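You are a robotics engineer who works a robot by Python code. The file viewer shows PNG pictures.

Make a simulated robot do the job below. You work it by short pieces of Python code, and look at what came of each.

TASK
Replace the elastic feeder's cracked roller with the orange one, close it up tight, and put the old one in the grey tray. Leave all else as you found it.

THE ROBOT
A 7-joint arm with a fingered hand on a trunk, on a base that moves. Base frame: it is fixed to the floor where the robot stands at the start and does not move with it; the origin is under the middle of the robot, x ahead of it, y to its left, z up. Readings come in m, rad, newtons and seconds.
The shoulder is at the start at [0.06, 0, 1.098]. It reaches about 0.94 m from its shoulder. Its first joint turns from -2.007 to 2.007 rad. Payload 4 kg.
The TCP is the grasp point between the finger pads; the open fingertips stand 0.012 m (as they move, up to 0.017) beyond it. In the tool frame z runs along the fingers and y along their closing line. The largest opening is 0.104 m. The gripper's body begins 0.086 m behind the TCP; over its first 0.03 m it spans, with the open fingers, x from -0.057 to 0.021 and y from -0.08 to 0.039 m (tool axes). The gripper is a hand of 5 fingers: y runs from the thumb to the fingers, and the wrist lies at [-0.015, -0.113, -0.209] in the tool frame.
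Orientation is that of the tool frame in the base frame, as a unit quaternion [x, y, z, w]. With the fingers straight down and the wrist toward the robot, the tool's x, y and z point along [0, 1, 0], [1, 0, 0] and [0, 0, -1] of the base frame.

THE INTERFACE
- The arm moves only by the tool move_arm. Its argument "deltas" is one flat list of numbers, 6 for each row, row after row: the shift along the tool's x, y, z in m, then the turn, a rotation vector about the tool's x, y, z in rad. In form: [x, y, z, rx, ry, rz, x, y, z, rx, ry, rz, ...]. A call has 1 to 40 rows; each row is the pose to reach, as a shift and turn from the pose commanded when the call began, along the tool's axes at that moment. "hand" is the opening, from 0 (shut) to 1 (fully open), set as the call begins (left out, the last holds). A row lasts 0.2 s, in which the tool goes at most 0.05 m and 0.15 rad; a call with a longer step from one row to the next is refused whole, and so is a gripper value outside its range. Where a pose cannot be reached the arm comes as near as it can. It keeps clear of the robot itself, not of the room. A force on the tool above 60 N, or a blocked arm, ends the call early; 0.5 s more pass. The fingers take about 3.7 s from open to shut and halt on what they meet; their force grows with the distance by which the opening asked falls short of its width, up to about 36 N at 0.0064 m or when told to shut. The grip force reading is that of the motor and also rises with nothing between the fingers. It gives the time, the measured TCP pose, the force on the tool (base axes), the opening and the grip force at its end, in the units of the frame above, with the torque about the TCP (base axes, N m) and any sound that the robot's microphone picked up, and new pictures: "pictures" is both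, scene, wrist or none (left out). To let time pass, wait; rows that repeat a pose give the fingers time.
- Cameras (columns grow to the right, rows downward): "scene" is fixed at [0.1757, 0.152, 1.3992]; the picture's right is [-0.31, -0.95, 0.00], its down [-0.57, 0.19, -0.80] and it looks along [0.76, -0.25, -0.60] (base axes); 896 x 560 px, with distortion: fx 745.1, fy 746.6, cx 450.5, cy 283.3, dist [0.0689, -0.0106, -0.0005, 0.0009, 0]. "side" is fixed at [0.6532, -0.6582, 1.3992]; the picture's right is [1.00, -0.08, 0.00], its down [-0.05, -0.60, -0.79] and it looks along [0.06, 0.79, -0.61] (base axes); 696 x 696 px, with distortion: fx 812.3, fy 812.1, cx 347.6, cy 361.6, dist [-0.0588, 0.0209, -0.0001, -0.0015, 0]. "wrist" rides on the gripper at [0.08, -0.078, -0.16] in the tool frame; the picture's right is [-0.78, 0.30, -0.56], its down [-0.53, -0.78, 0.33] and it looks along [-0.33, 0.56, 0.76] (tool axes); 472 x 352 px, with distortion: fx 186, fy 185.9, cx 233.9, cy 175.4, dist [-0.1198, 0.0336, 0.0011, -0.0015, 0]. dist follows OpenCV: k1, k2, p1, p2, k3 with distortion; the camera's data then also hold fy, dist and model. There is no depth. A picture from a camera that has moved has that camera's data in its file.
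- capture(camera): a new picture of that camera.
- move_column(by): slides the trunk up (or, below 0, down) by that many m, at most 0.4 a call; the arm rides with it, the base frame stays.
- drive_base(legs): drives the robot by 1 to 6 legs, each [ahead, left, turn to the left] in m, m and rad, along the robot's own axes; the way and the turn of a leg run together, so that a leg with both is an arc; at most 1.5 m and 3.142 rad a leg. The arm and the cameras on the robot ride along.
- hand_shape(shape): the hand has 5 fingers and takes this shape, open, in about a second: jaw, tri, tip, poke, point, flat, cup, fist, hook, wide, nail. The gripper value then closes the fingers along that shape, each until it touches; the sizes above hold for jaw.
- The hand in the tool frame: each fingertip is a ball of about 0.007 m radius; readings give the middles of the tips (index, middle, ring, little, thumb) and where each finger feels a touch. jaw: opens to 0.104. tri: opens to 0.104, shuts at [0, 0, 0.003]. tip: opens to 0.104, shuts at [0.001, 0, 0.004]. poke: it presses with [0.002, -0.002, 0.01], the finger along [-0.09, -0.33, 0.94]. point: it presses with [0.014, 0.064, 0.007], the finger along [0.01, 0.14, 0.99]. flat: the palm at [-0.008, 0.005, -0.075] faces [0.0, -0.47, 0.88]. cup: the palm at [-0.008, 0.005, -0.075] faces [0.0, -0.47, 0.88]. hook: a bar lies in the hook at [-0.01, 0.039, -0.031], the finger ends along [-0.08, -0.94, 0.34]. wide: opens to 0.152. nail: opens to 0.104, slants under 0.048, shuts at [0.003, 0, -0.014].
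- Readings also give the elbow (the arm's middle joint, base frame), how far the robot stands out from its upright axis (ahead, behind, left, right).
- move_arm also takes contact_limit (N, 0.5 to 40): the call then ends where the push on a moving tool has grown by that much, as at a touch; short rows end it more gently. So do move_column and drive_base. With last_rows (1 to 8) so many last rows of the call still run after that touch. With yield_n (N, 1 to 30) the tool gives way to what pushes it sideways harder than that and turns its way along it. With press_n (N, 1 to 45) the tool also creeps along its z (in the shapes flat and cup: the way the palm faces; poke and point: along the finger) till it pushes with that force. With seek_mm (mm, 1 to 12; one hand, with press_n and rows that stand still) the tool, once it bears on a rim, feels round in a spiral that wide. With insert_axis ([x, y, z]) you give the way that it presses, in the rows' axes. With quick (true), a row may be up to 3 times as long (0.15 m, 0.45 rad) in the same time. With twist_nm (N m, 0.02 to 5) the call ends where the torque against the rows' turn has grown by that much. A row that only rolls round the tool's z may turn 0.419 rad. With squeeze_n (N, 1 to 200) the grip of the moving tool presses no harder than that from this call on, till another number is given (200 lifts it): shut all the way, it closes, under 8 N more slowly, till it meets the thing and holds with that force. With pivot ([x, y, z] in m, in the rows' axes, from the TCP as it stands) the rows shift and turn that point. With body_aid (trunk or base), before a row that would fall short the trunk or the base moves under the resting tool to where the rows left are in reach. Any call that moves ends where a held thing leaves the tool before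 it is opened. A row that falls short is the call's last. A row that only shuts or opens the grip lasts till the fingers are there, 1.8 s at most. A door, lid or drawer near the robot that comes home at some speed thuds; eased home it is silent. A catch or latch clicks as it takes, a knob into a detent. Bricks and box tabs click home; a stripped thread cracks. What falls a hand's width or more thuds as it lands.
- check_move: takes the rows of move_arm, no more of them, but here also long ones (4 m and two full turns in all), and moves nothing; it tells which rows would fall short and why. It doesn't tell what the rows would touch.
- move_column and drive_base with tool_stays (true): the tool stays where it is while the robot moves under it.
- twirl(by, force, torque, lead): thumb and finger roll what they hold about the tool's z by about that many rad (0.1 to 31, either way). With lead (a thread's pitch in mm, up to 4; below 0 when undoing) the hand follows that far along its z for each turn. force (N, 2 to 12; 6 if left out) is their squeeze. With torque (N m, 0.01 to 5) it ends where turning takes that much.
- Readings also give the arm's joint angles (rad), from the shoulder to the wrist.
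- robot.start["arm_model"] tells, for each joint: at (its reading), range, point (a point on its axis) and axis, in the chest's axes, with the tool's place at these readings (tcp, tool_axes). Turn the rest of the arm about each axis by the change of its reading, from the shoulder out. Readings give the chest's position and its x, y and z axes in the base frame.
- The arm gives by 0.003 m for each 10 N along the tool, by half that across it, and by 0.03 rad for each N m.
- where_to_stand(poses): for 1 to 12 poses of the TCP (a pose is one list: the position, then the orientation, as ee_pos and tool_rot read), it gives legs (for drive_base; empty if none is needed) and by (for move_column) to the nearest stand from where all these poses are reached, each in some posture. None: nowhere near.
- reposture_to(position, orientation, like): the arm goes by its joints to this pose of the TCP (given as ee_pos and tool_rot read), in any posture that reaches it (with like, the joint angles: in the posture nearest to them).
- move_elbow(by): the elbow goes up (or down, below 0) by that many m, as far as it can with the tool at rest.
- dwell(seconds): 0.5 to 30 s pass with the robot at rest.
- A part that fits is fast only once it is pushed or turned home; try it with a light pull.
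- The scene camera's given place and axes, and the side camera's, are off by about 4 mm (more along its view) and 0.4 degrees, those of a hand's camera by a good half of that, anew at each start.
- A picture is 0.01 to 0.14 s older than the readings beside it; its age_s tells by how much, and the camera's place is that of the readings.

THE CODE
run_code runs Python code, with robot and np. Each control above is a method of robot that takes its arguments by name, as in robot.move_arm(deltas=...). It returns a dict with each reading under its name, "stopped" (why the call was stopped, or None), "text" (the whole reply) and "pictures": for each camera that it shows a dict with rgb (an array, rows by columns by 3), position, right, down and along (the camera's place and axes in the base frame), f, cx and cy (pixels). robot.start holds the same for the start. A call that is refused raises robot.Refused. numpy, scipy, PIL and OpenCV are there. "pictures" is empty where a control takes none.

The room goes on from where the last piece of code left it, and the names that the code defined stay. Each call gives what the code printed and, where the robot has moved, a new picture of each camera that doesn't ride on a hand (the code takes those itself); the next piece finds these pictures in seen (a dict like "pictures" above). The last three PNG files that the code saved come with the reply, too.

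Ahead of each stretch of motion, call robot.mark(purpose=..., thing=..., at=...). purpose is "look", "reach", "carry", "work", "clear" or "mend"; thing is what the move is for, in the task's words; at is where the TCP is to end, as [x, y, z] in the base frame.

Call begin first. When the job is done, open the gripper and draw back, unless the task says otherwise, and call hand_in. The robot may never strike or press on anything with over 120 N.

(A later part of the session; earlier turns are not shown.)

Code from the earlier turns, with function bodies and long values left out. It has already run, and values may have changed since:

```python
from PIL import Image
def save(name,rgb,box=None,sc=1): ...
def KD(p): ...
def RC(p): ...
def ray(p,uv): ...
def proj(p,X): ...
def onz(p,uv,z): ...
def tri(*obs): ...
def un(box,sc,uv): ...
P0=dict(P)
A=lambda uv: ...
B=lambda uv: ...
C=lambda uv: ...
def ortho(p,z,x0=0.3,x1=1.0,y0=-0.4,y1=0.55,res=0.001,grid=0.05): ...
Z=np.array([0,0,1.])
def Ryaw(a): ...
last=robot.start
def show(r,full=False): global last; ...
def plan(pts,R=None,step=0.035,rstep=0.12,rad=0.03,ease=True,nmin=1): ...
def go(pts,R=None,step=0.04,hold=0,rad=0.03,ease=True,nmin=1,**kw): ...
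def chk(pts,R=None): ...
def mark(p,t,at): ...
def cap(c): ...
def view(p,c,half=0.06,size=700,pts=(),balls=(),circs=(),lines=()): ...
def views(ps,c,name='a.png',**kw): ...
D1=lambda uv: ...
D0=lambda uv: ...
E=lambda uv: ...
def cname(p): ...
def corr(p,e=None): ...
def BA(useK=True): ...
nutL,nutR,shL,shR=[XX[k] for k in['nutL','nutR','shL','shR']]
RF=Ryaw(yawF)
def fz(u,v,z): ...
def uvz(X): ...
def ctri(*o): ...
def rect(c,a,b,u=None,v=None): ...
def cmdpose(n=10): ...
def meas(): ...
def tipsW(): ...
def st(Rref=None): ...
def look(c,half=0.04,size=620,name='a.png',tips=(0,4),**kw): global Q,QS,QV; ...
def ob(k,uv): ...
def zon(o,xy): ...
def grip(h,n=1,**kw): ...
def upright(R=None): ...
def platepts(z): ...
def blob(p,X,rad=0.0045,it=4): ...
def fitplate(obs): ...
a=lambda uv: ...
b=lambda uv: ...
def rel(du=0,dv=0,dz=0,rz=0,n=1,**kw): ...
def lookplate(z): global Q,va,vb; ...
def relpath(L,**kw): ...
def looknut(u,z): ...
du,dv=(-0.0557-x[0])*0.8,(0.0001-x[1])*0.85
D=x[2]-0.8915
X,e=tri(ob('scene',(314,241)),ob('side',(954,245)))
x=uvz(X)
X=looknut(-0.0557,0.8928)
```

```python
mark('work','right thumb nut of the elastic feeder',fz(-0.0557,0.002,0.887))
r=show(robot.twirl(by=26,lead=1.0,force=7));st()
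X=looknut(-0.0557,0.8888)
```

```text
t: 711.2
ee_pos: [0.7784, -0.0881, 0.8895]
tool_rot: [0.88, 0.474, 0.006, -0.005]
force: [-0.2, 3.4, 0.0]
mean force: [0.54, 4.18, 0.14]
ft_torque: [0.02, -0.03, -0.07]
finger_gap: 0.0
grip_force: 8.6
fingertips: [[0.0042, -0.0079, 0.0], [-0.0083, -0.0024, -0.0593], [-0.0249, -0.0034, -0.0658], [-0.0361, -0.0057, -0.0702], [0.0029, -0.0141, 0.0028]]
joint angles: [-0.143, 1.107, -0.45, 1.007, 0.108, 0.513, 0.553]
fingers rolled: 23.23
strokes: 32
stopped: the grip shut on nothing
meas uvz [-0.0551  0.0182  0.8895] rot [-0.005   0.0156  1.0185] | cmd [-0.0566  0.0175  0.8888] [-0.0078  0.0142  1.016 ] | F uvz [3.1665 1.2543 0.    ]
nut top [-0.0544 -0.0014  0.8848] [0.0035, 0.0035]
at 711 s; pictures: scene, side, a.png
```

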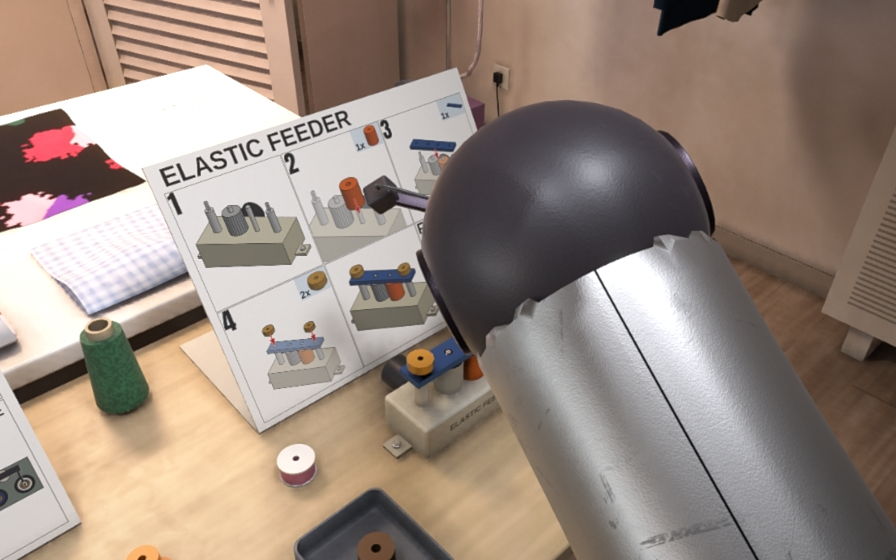

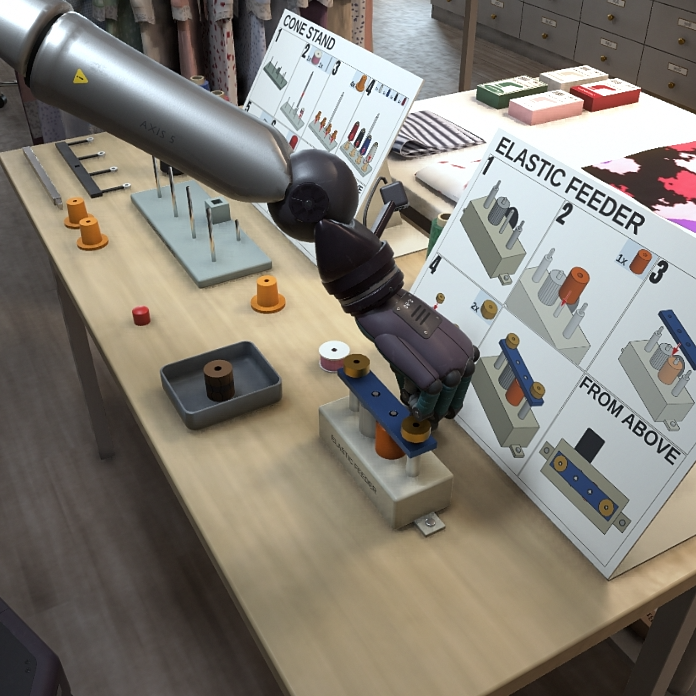

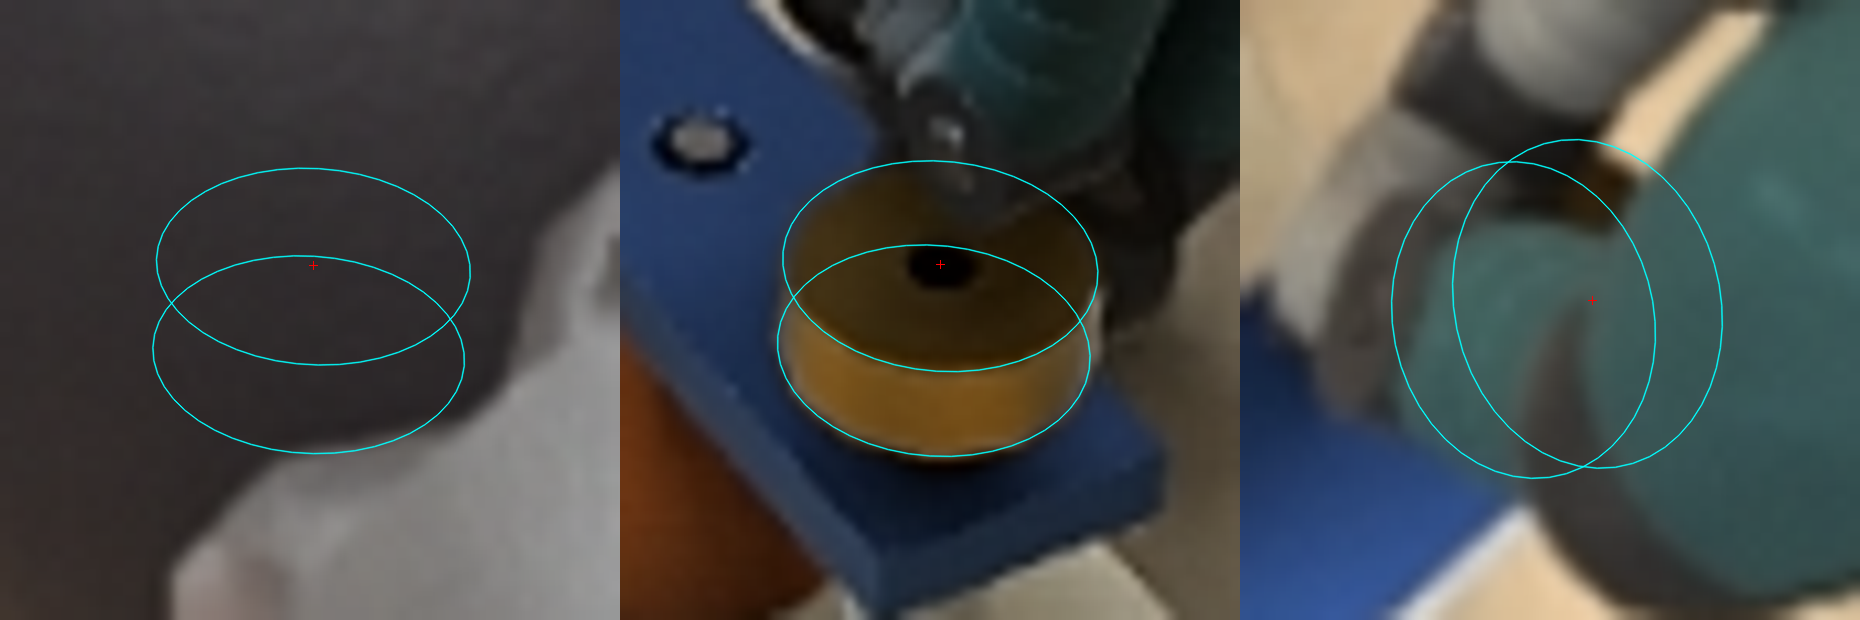

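```python
print(zon(ob('side',(941,267)),nutR))
gR=fz(-0.0560,0.0013,0.8872)
mark('mend','right thumb nut of the elastic feeder',gR)
p,R=cmdpose()
ex=R.apply([1,0,0])
go([p+ex*0.004+Z*0.003,p+ex*0.004+Z*0.022],R,step=0.01,rad=0.003)
go([gR+Z*0.024],RF,hand=0.40)
go([gR],RF,step=0.01,hand=0.35);st()
look(nutR,circs=[(nutR,0.014)])
```

```text
[-0.0558  0.0001  0.8885]
t: 712.3
ee_pos: [0.781, -0.0877, 0.9086]
tool_rot: [0.88, 0.474, 0.005, -0.004]
force: [-0.4, -0.1, 0.7]
ft_torque: [0.0, -0.01, 0.02]
finger_gap: 0.0
grip_force: 8.1
fingertips: [[0.0027, -0.0045, 0.0027], [-0.0083, -0.0024, -0.0593], [-0.0249, -0.0034, -0.0658], [-0.0361, -0.0057, -0.0702], [0.0003, -0.0151, 0.0035]]
joint angles: [-0.145, 1.08, -0.454, 0.993, 0.103, 0.552, 0.55]
joints allow a turn about the tool's z of: [0.873, -1.571]
stopped in row 4: the held thing left the tool; the commanded pose is now the measured one
t: 715.6
ee_pos: [0.7639, -0.0965, 0.9109]
tool_rot: [0.538, 0.843, -0.002, -0.001]
force: [-0.1, 0.1, 0.6]
ft_torque: [0.01, 0.01, 0.0]
finger_gap: 0.0412
grip_force: 0.0
fingertips: [[0.0008, 0.0274, 0.004], [-0.0086, -0.0049, -0.047], [-0.0252, -0.007, -0.0555], [-0.0367, -0.0077, -0.062], [0.0005, -0.0287, 0.0028]]
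joint angles: [0.445, 1.105, 0.436, 0.929, 0.07, 0.66, -0.817]
joints allow a turn about the tool's z of: [2.094, -0.698]
t: 717.1
ee_pos: [0.7616, -0.0948, 0.8866]
tool_rot: [0.538, 0.843, -0.002, -0.001]
force: [0.5, -0.8, -0.2]
ft_torque: [-0.02, 0.0, 0.0]
finger_gap: 0.036
grip_force: 0.1
fingertips: [[-0.0005, 0.0246, 0.0043], [-0.0086, -0.0049, -0.047], [-0.0252, -0.007, -0.0555], [-0.0363, -0.0077, -0.0607], [0.0003, -0.0266, 0.0032]]
joint angles: [0.449, 1.138, 0.44, 0.944, 0.07, 0.616, -0.834]
joints allow a turn about the tool's z of: [2.094, -0.698]
meas uvz [-0.0541  0.0001  0.8866] rot [ 0.0044 -0.0005  0.0012] | cmd [-0.0555  0.0014  0.8873] [ 0.      0.0029 -0.0002] | F uvz [-0.9363  0.1155 -0.2   ]
at 717 s; pictures: scene, side, a.png
```

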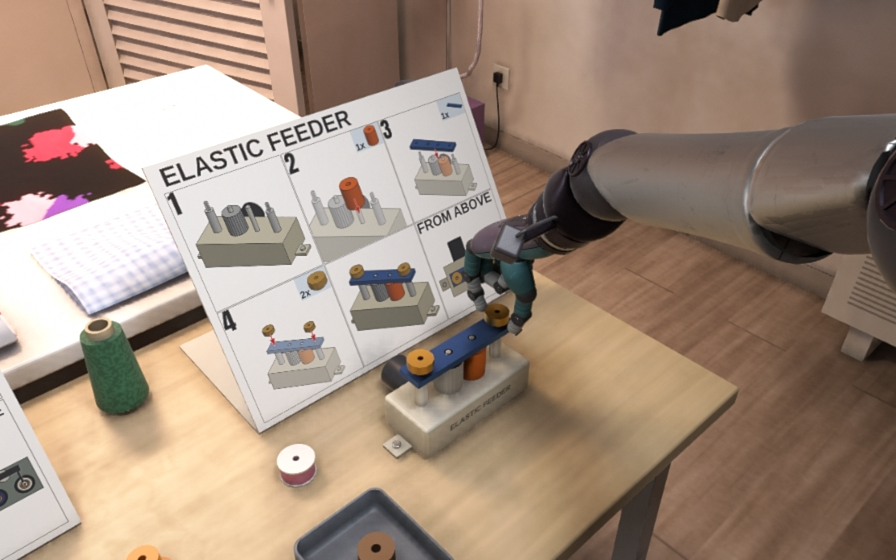

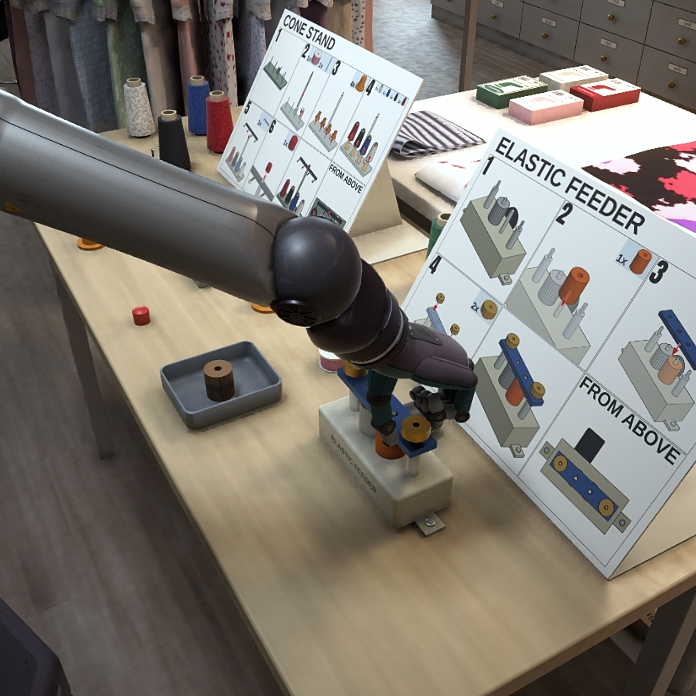

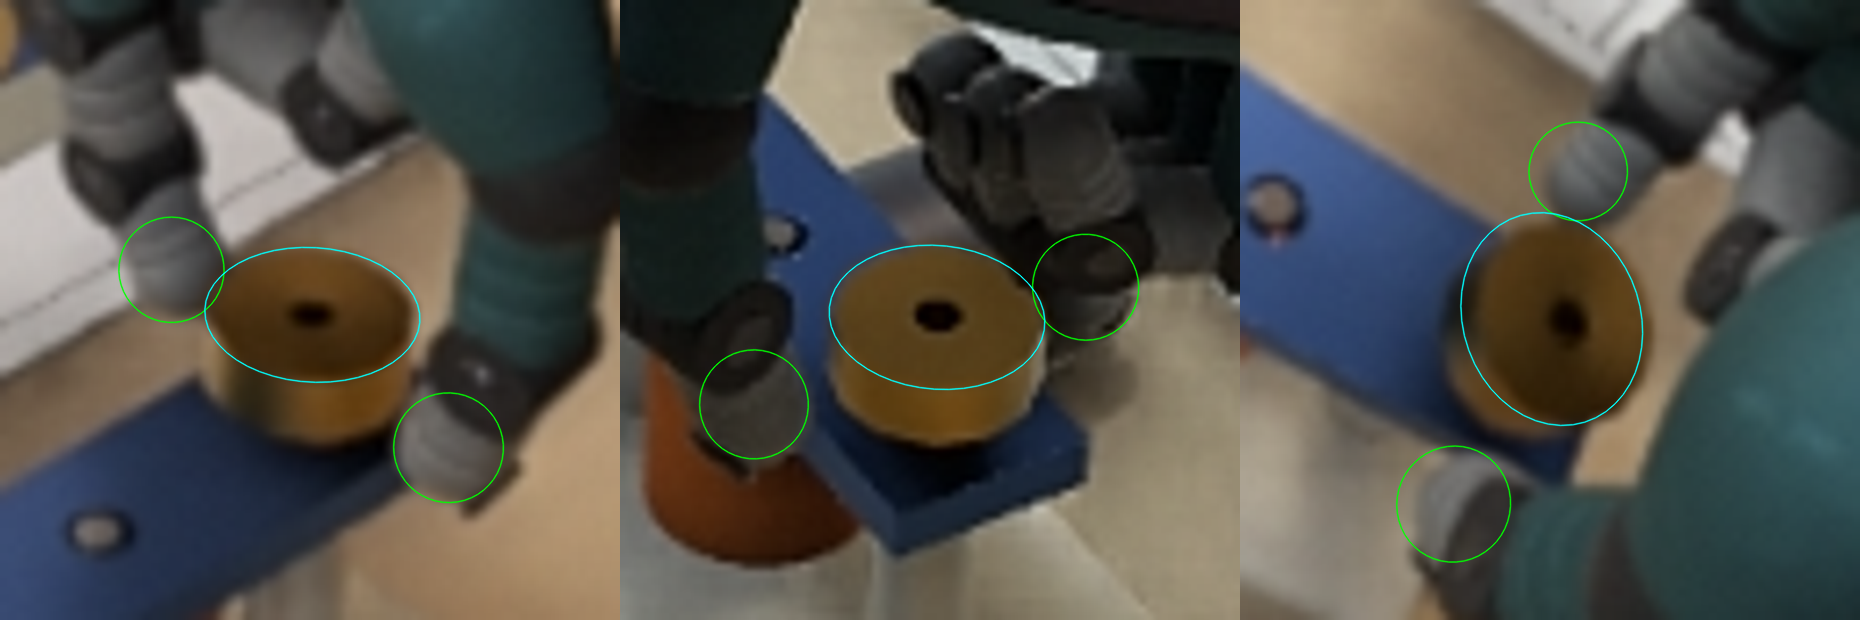

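```python
mark('work','right thumb nut of the elastic feeder',fz(-0.0557,0.001,0.887))
rel(-0.0011,0.0005,0.0002,n=2,hand=0.31)
grip(0.0,n=2,squeeze_n=14);st()
looknut(-0.0557,0.8886);Image.open('a.png').save('b.png')
r=rel(rz=0.7,n=20,twist_nm=0.27);st()
look(nutR,circs=[(nutR,0.014)])
```

```text
t: 718.2
ee_pos: [0.7643, -0.0964, 0.8877]
tool_rot: [0.538, 0.843, -0.002, -0.001]
force: [0.3, -0.1, -0.4]
ft_torque: [0.0, -0.02, -0.01]
finger_gap: 0.0342
grip_force: 0.1
fingertips: [[0.0001, 0.023, 0.0031], [-0.0086, -0.0049, -0.047], [-0.0252, -0.007, -0.0555], [-0.0374, -0.0072, -0.0612], [0.0005, -0.0238, 0.0023]]
joint angles: [0.445, 1.143, 0.44, 0.93, 0.068, 0.625, -0.834]
joints allow a turn about the tool's z of: [2.094, -0.524]
t: 719.9
ee_pos: [0.7643, -0.0964, 0.8873]
tool_rot: [0.537, 0.843, -0.002, -0.001]
force: [-0.4, 0.0, -0.1]
mean force: [-0.23, -0.13, 0.06]
ft_torque: [0.02, 0.0, 0.0]
finger_gap: 0.0254
grip_force: 14.0
fingertips: [[0.0008, 0.0181, 0.0028], [-0.0091, -0.0035, -0.0553], [-0.0254, -0.0075, -0.0632], [-0.0361, -0.0079, -0.0682], [-0.0016, -0.019, 0.0029]]
touch: [[0.0002, 0.0151, 0.0032], -, -, -, [0.0006, -0.0139, 0.0015]]
joint angles: [0.445, 1.143, 0.44, 0.929, 0.068, 0.627, -0.834]
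joints allow a turn about the tool's z of: [2.094, -0.524]
meas uvz [-0.0567  0.0019  0.8873] rot [ 0.0045 -0.0005 -0.0005] | cmd [-0.0565  0.0016  0.8873] [0.0013 0.0016 0.0001] | F uvz [ 0.1689 -0.3626 -0.1   ]
nut top [-0.055   0.0003  0.8874] [0.0005, 0.0005]
t: 725.5
ee_pos: [0.764, -0.0959, 0.8872]
tool_rot: [0.793, 0.61, 0.001, -0.003]
force: [-1.8, -1.8, 0.6]
ft_torque: [0.0, -0.03, 0.25]
finger_gap: 0.0236
grip_force: 13.7
fingertips: [[0.0018, 0.0168, 0.0037], [-0.0079, -0.002, -0.0591], [-0.025, -0.0041, -0.066], [-0.0367, -0.0043, -0.0702], [0.0, -0.0183, 0.003]]
touch: [[0.0011, 0.0127, 0.0045], -, -, -, [0.0013, -0.0135, 0.0021]]
joint angles: [0.049, 1.019, -0.169, 1.114, 0.129, 0.379, 0.065]
joints allow a turn about the tool's z of: [1.396, -1.222]
meas uvz [-0.0561  0.0018  0.8872] rot [0.0016 0.0063 0.6953] | cmd [-0.057   0.0012  0.8877] [0.0023 0.0014 0.7004] | F uvz [-0.8717 -2.3917  0.6   ]
at 726 s; pictures: scene, side, b.png, a.png
```

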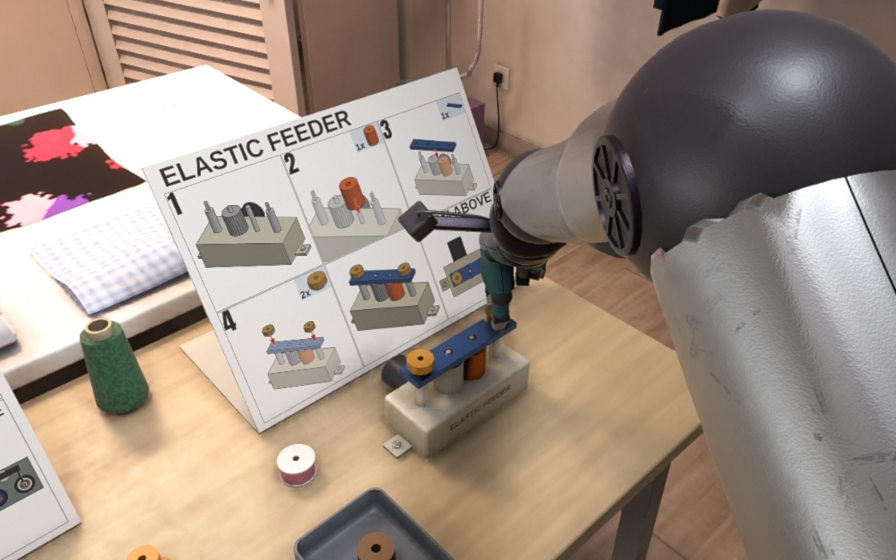

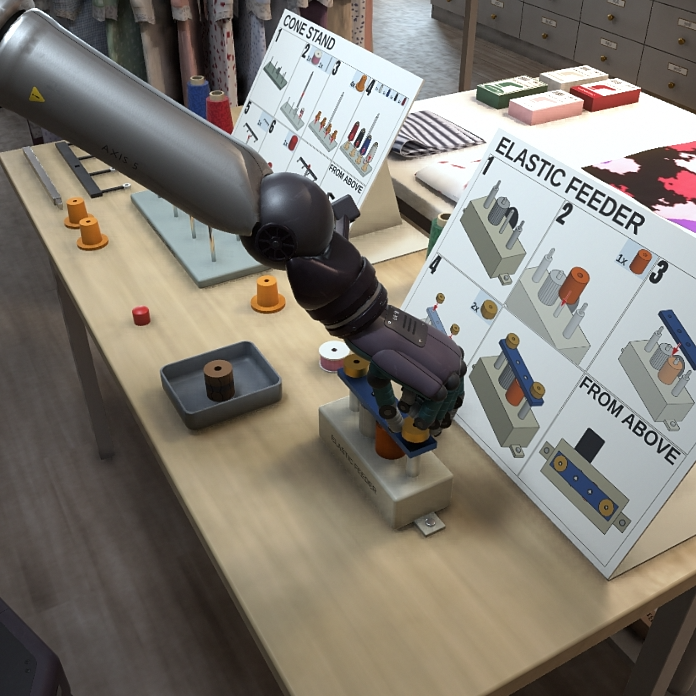

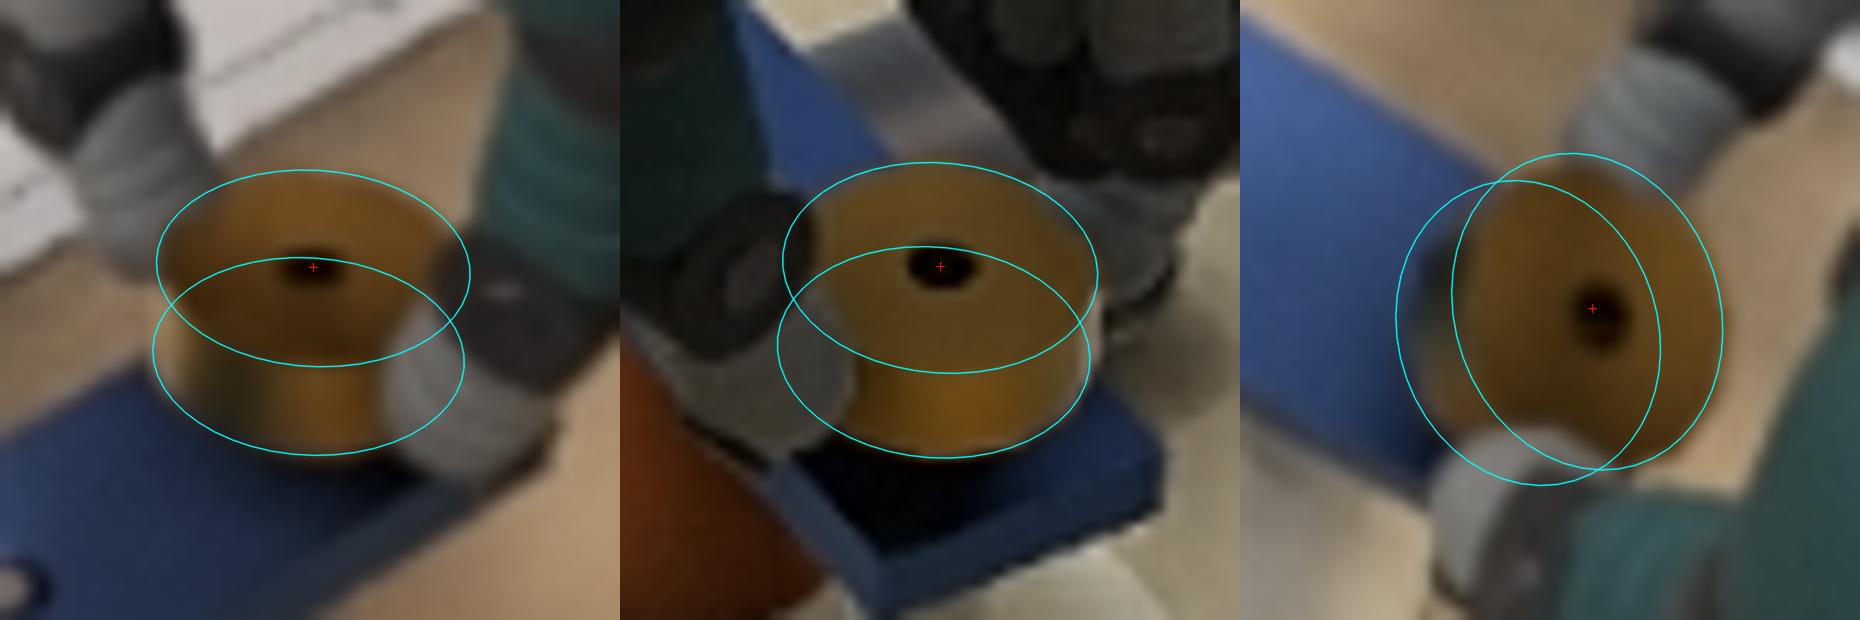

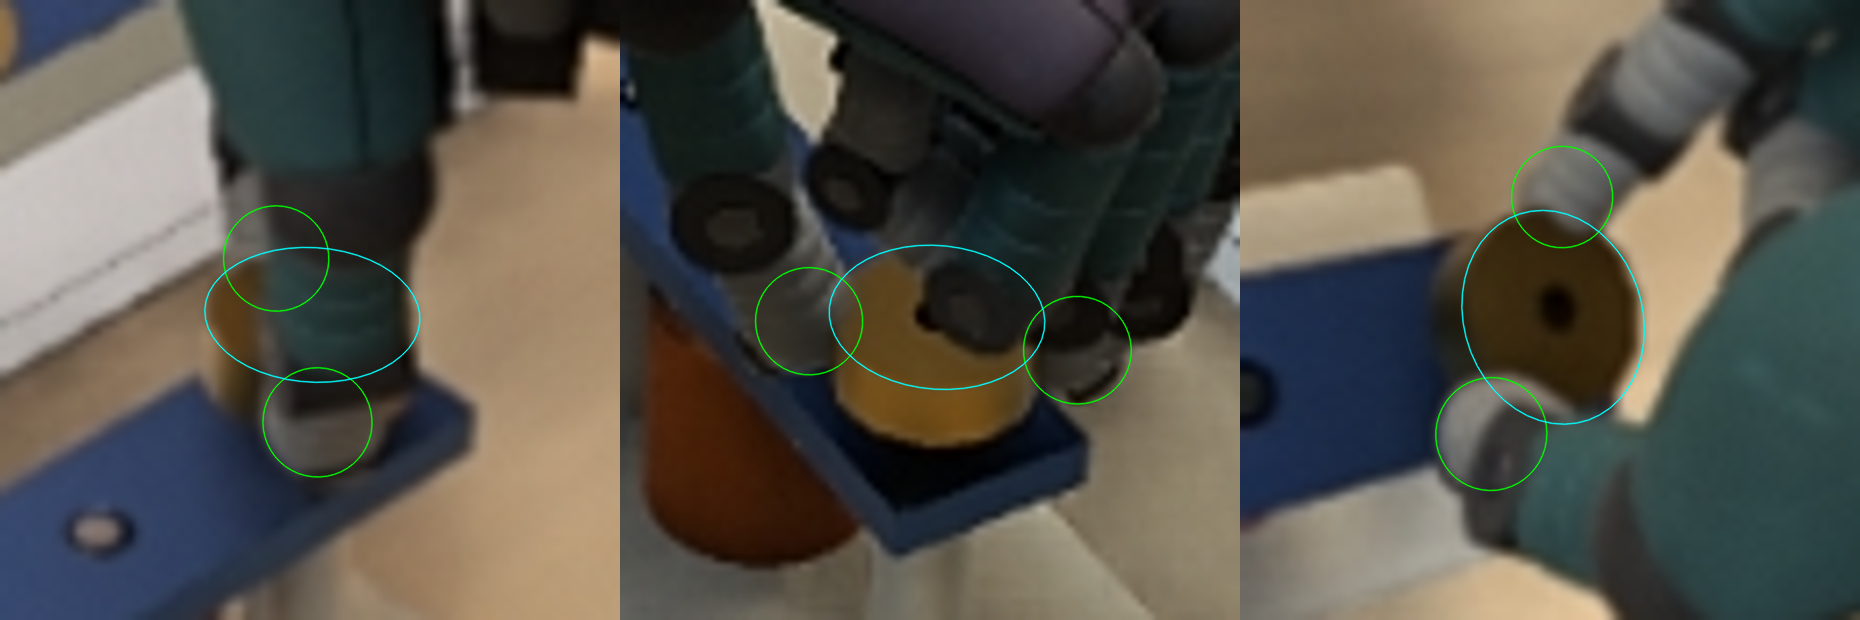

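```python
print(last['text'])
Image.open('b.png').save('before_snug.png')
end=np.array([0.60,-0.14,1.0])
mark('clear','elastic feeder',end)
grip(0.45)
p,R=cmdpose()
go([p+Z*0.07,end],Ryaw(np.radians(5)),step=0.04,hand=1.0);st()
Qf={k:corr(cap(k)) for k in ['scene','side','wrist']}
views([corr(P0['scene']),Qf['scene']],fz(0,0,0.86),name='a.png',half=0.07,size=900)
views([corr(P0['side']),Qf['side']],fz(0,0,0.86),name='b.png',half=0.07,size=900)
views([corr(P0['side']),Qf['side']],nutR-Z*0.006,name='c.png',half=0.027,size=620)
for k in('scene','side'):
    for n in(nutL,nutR):
        b0=blob(corr(P0[k]),n,0.003);b1=blob(Qf[k],n,0.003);print(k,b1-b0)
```

```text
t: 725.5
ee_pos: [0.764, -0.0959, 0.8872]
tool_rot: [0.793, 0.61, 0.001, -0.003]
force: [-1.8, -1.8, 0.6]
ft_torque: [0.0, -0.03, 0.25]
finger_gap: 0.0236
grip_force: 13.7
shape: tip
fingertips: [[0.0018, 0.0168, 0.0037], [-0.0079, -0.002, -0.0591], [-0.025, -0.0041, -0.066], [-0.0367, -0.0043, -0.0702], [0.0, -0.0183, 0.003]]
touch: [[0.0011, 0.0127, 0.0045], -, -, -, [0.0013, -0.0135, 0.0021]]
joint angles: [0.049, 1.019, -0.169, 1.114, 0.129, 0.379, 0.065]
elbow: [0.3558, -0.0174, 1.2785]
joints allow a turn about the tool's z of: [1.396, -1.222]
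trunk travel left (down, up): [-0.677, 0.313]
robot x, y, heading: [-0.0017, -0.0023, 0.0]
stands out: [0.81, 0.276, 0.276, 0.276]
chest position: [0.0026, 0.0006, 1.0973]
chest axes: [[1.0, -0.0001, -0.0022], [0.0001, 1.0, -0.0003], [0.0022, 0.0003, 1.0]]
t: 727.2
ee_pos: [0.764, -0.0957, 0.8873]
tool_rot: [0.794, 0.608, -0.001, -0.002]
force: [-0.3, -0.5, -0.5]
mean force: [-0.13, -0.47, -0.07]
ft_torque: [0.0, 0.03, -0.03]
finger_gap: 0.0473
grip_force: 0.1
fingertips: [[0.0006, 0.0298, 0.0032], [-0.0091, -0.004, -0.0471], [-0.0247, -0.0061, -0.0555], [-0.0379, -0.008, -0.062], [-0.0003, -0.0308, 0.0035]]
joint angles: [0.042, 1.019, -0.18, 1.114, 0.129, 0.38, 0.075]
joints allow a turn about the tool's z of: [1.396, -1.222]
t: 729.6
ee_pos: [0.6002, -0.14, 1.0001]
tool_rot: [0.676, 0.737, 0.001, 0.0]
force: [0.4, -0.1, -0.5]
ft_torque: [0.0, 0.02, 0.02]
finger_gap: 0.1003
grip_force: 0.1
fingertips: [[-0.0004, 0.0537, 0.0036], [-0.0091, -0.004, -0.0471], [-0.024, -0.0067, -0.0546], [-0.036, -0.0078, -0.0628], [-0.0002, -0.0591, 0.002]]
joint angles: [0.646, 0.52, 0.367, 1.667, 0.244, 0.403, -0.663]
joints allow a turn about the tool's z of: [2.967, -2.094]
meas uvz [-0.0269 -0.1653  1.0001] rot [-0.0017  0.0011  0.3496] | cmd [-0.027  -0.1654  0.9995] [-0.001   0.0005  0.348 ] | F uvz [-0.2595  0.3204 -0.5   ]
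scene [0.0118 0.0511]
scene [0.0556 0.0447]
side [0.0108 0.0096]
side [-0.033   0.0149]
at 730 s; pictures: scene, side, a.png, b.png, c.png
```

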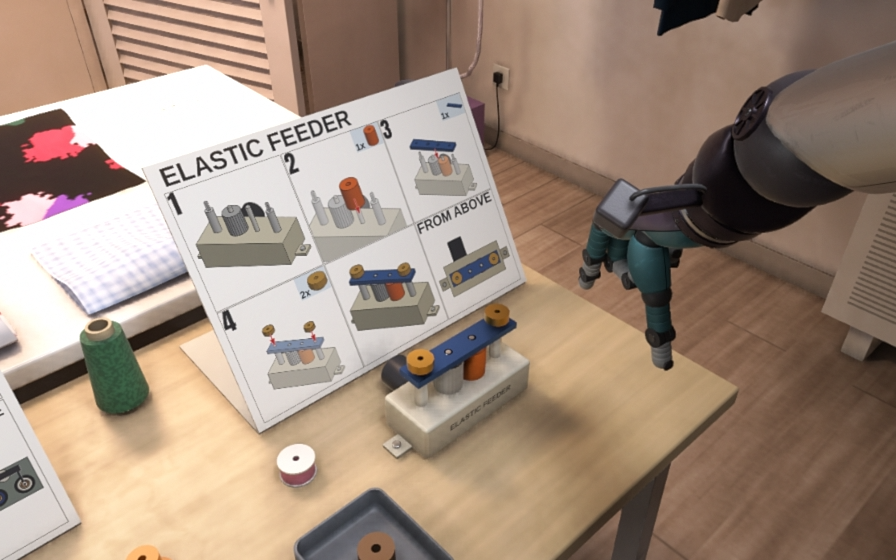

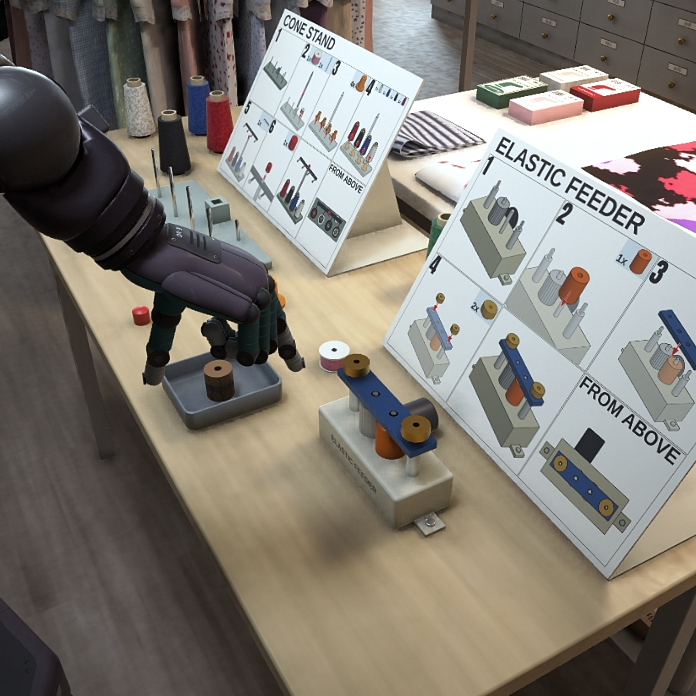

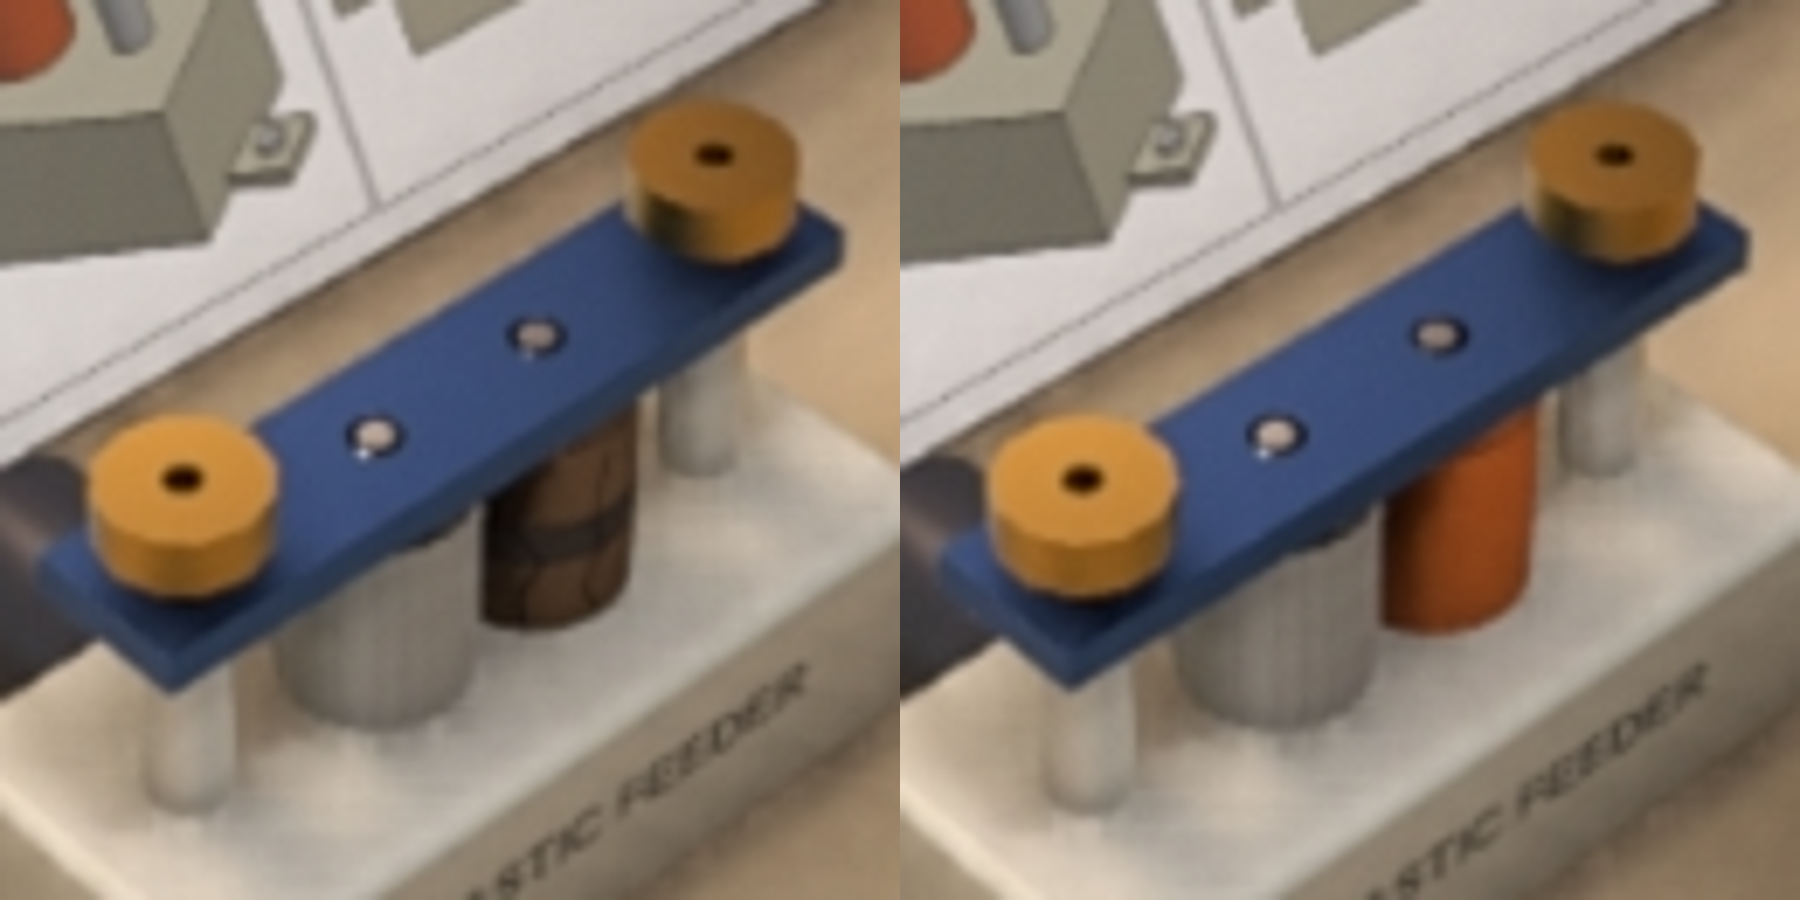

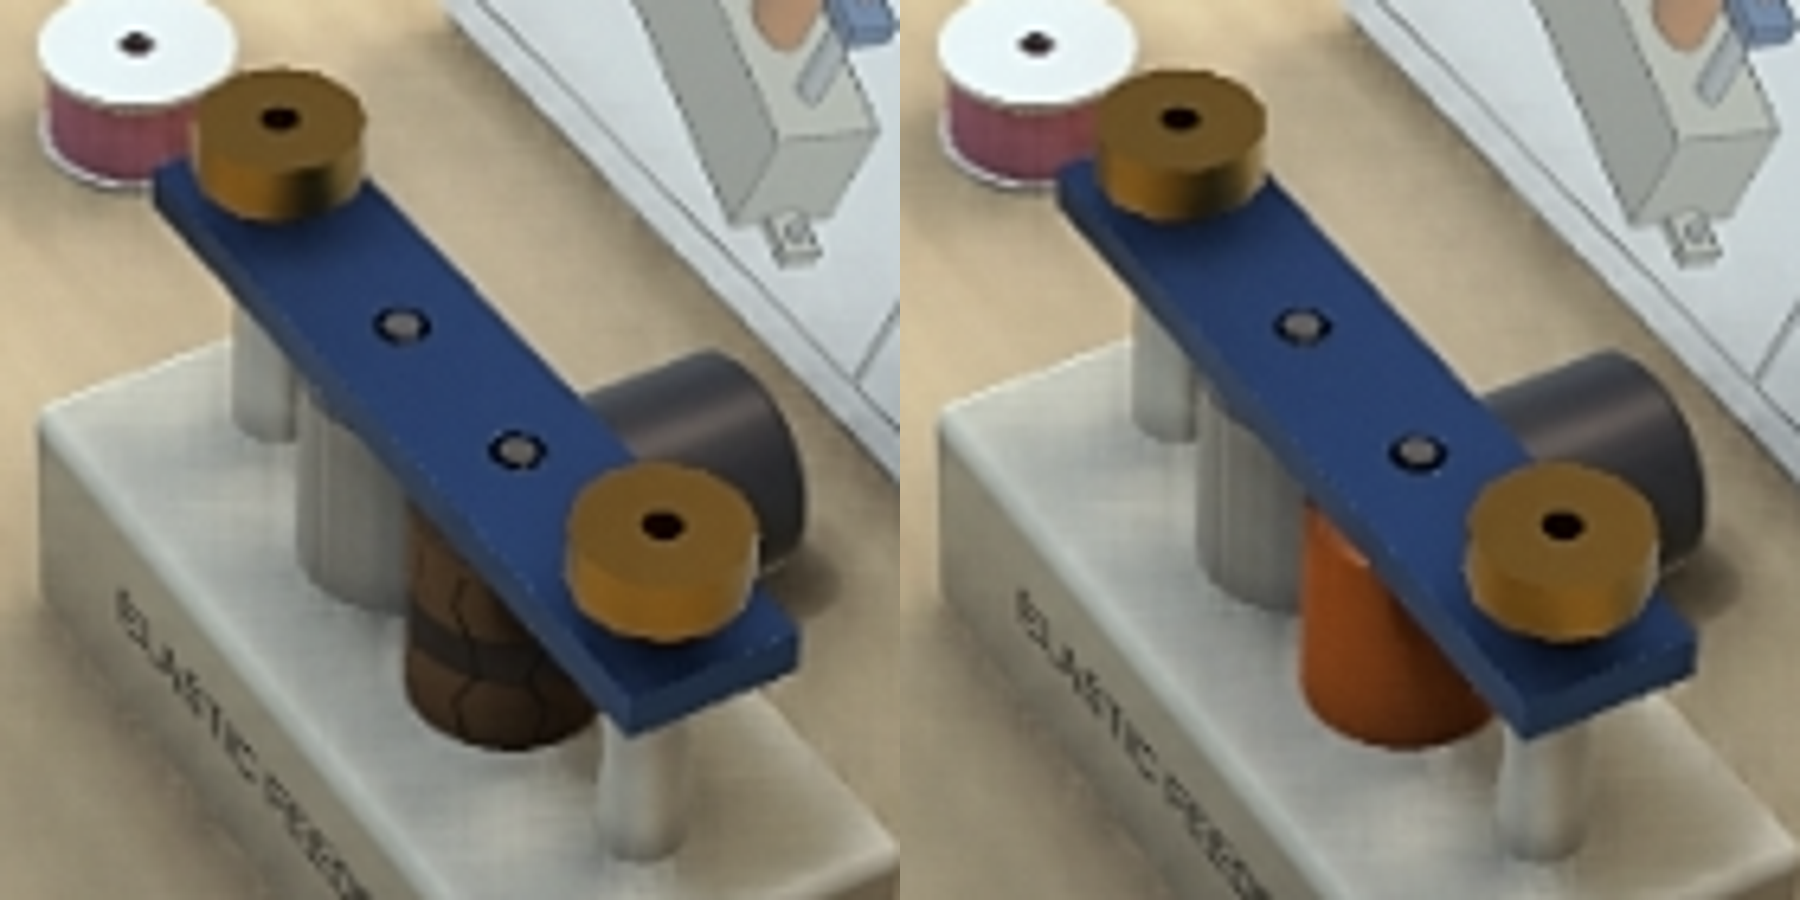

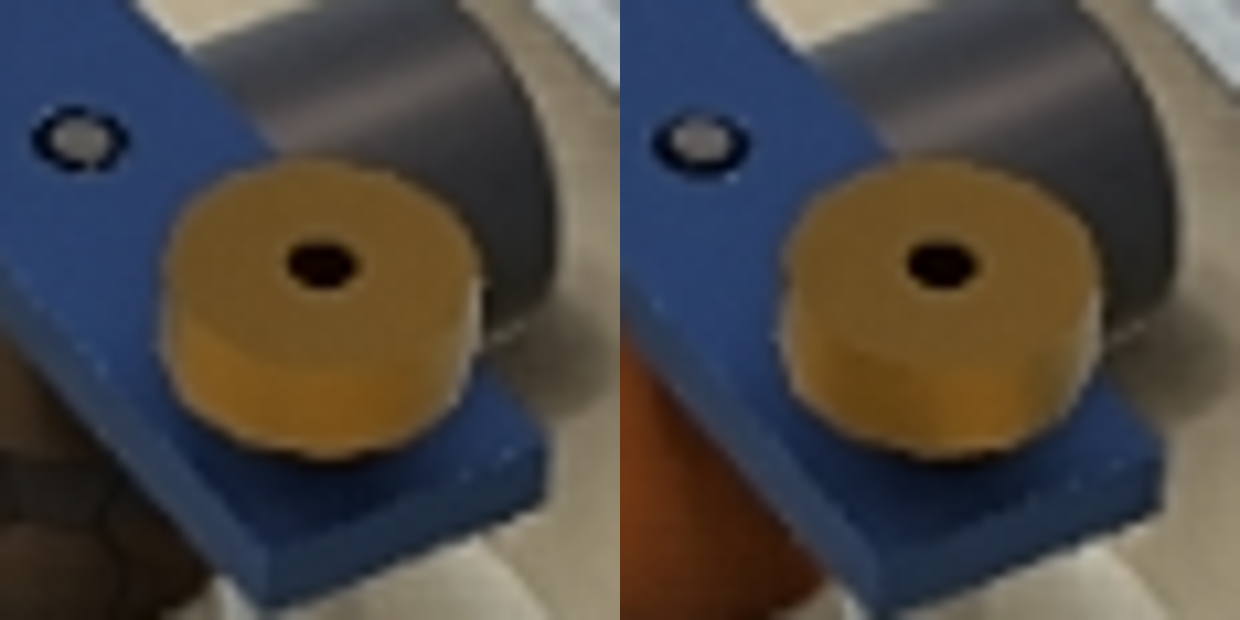

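Request:
hand_in()

```text
Handed in.
```

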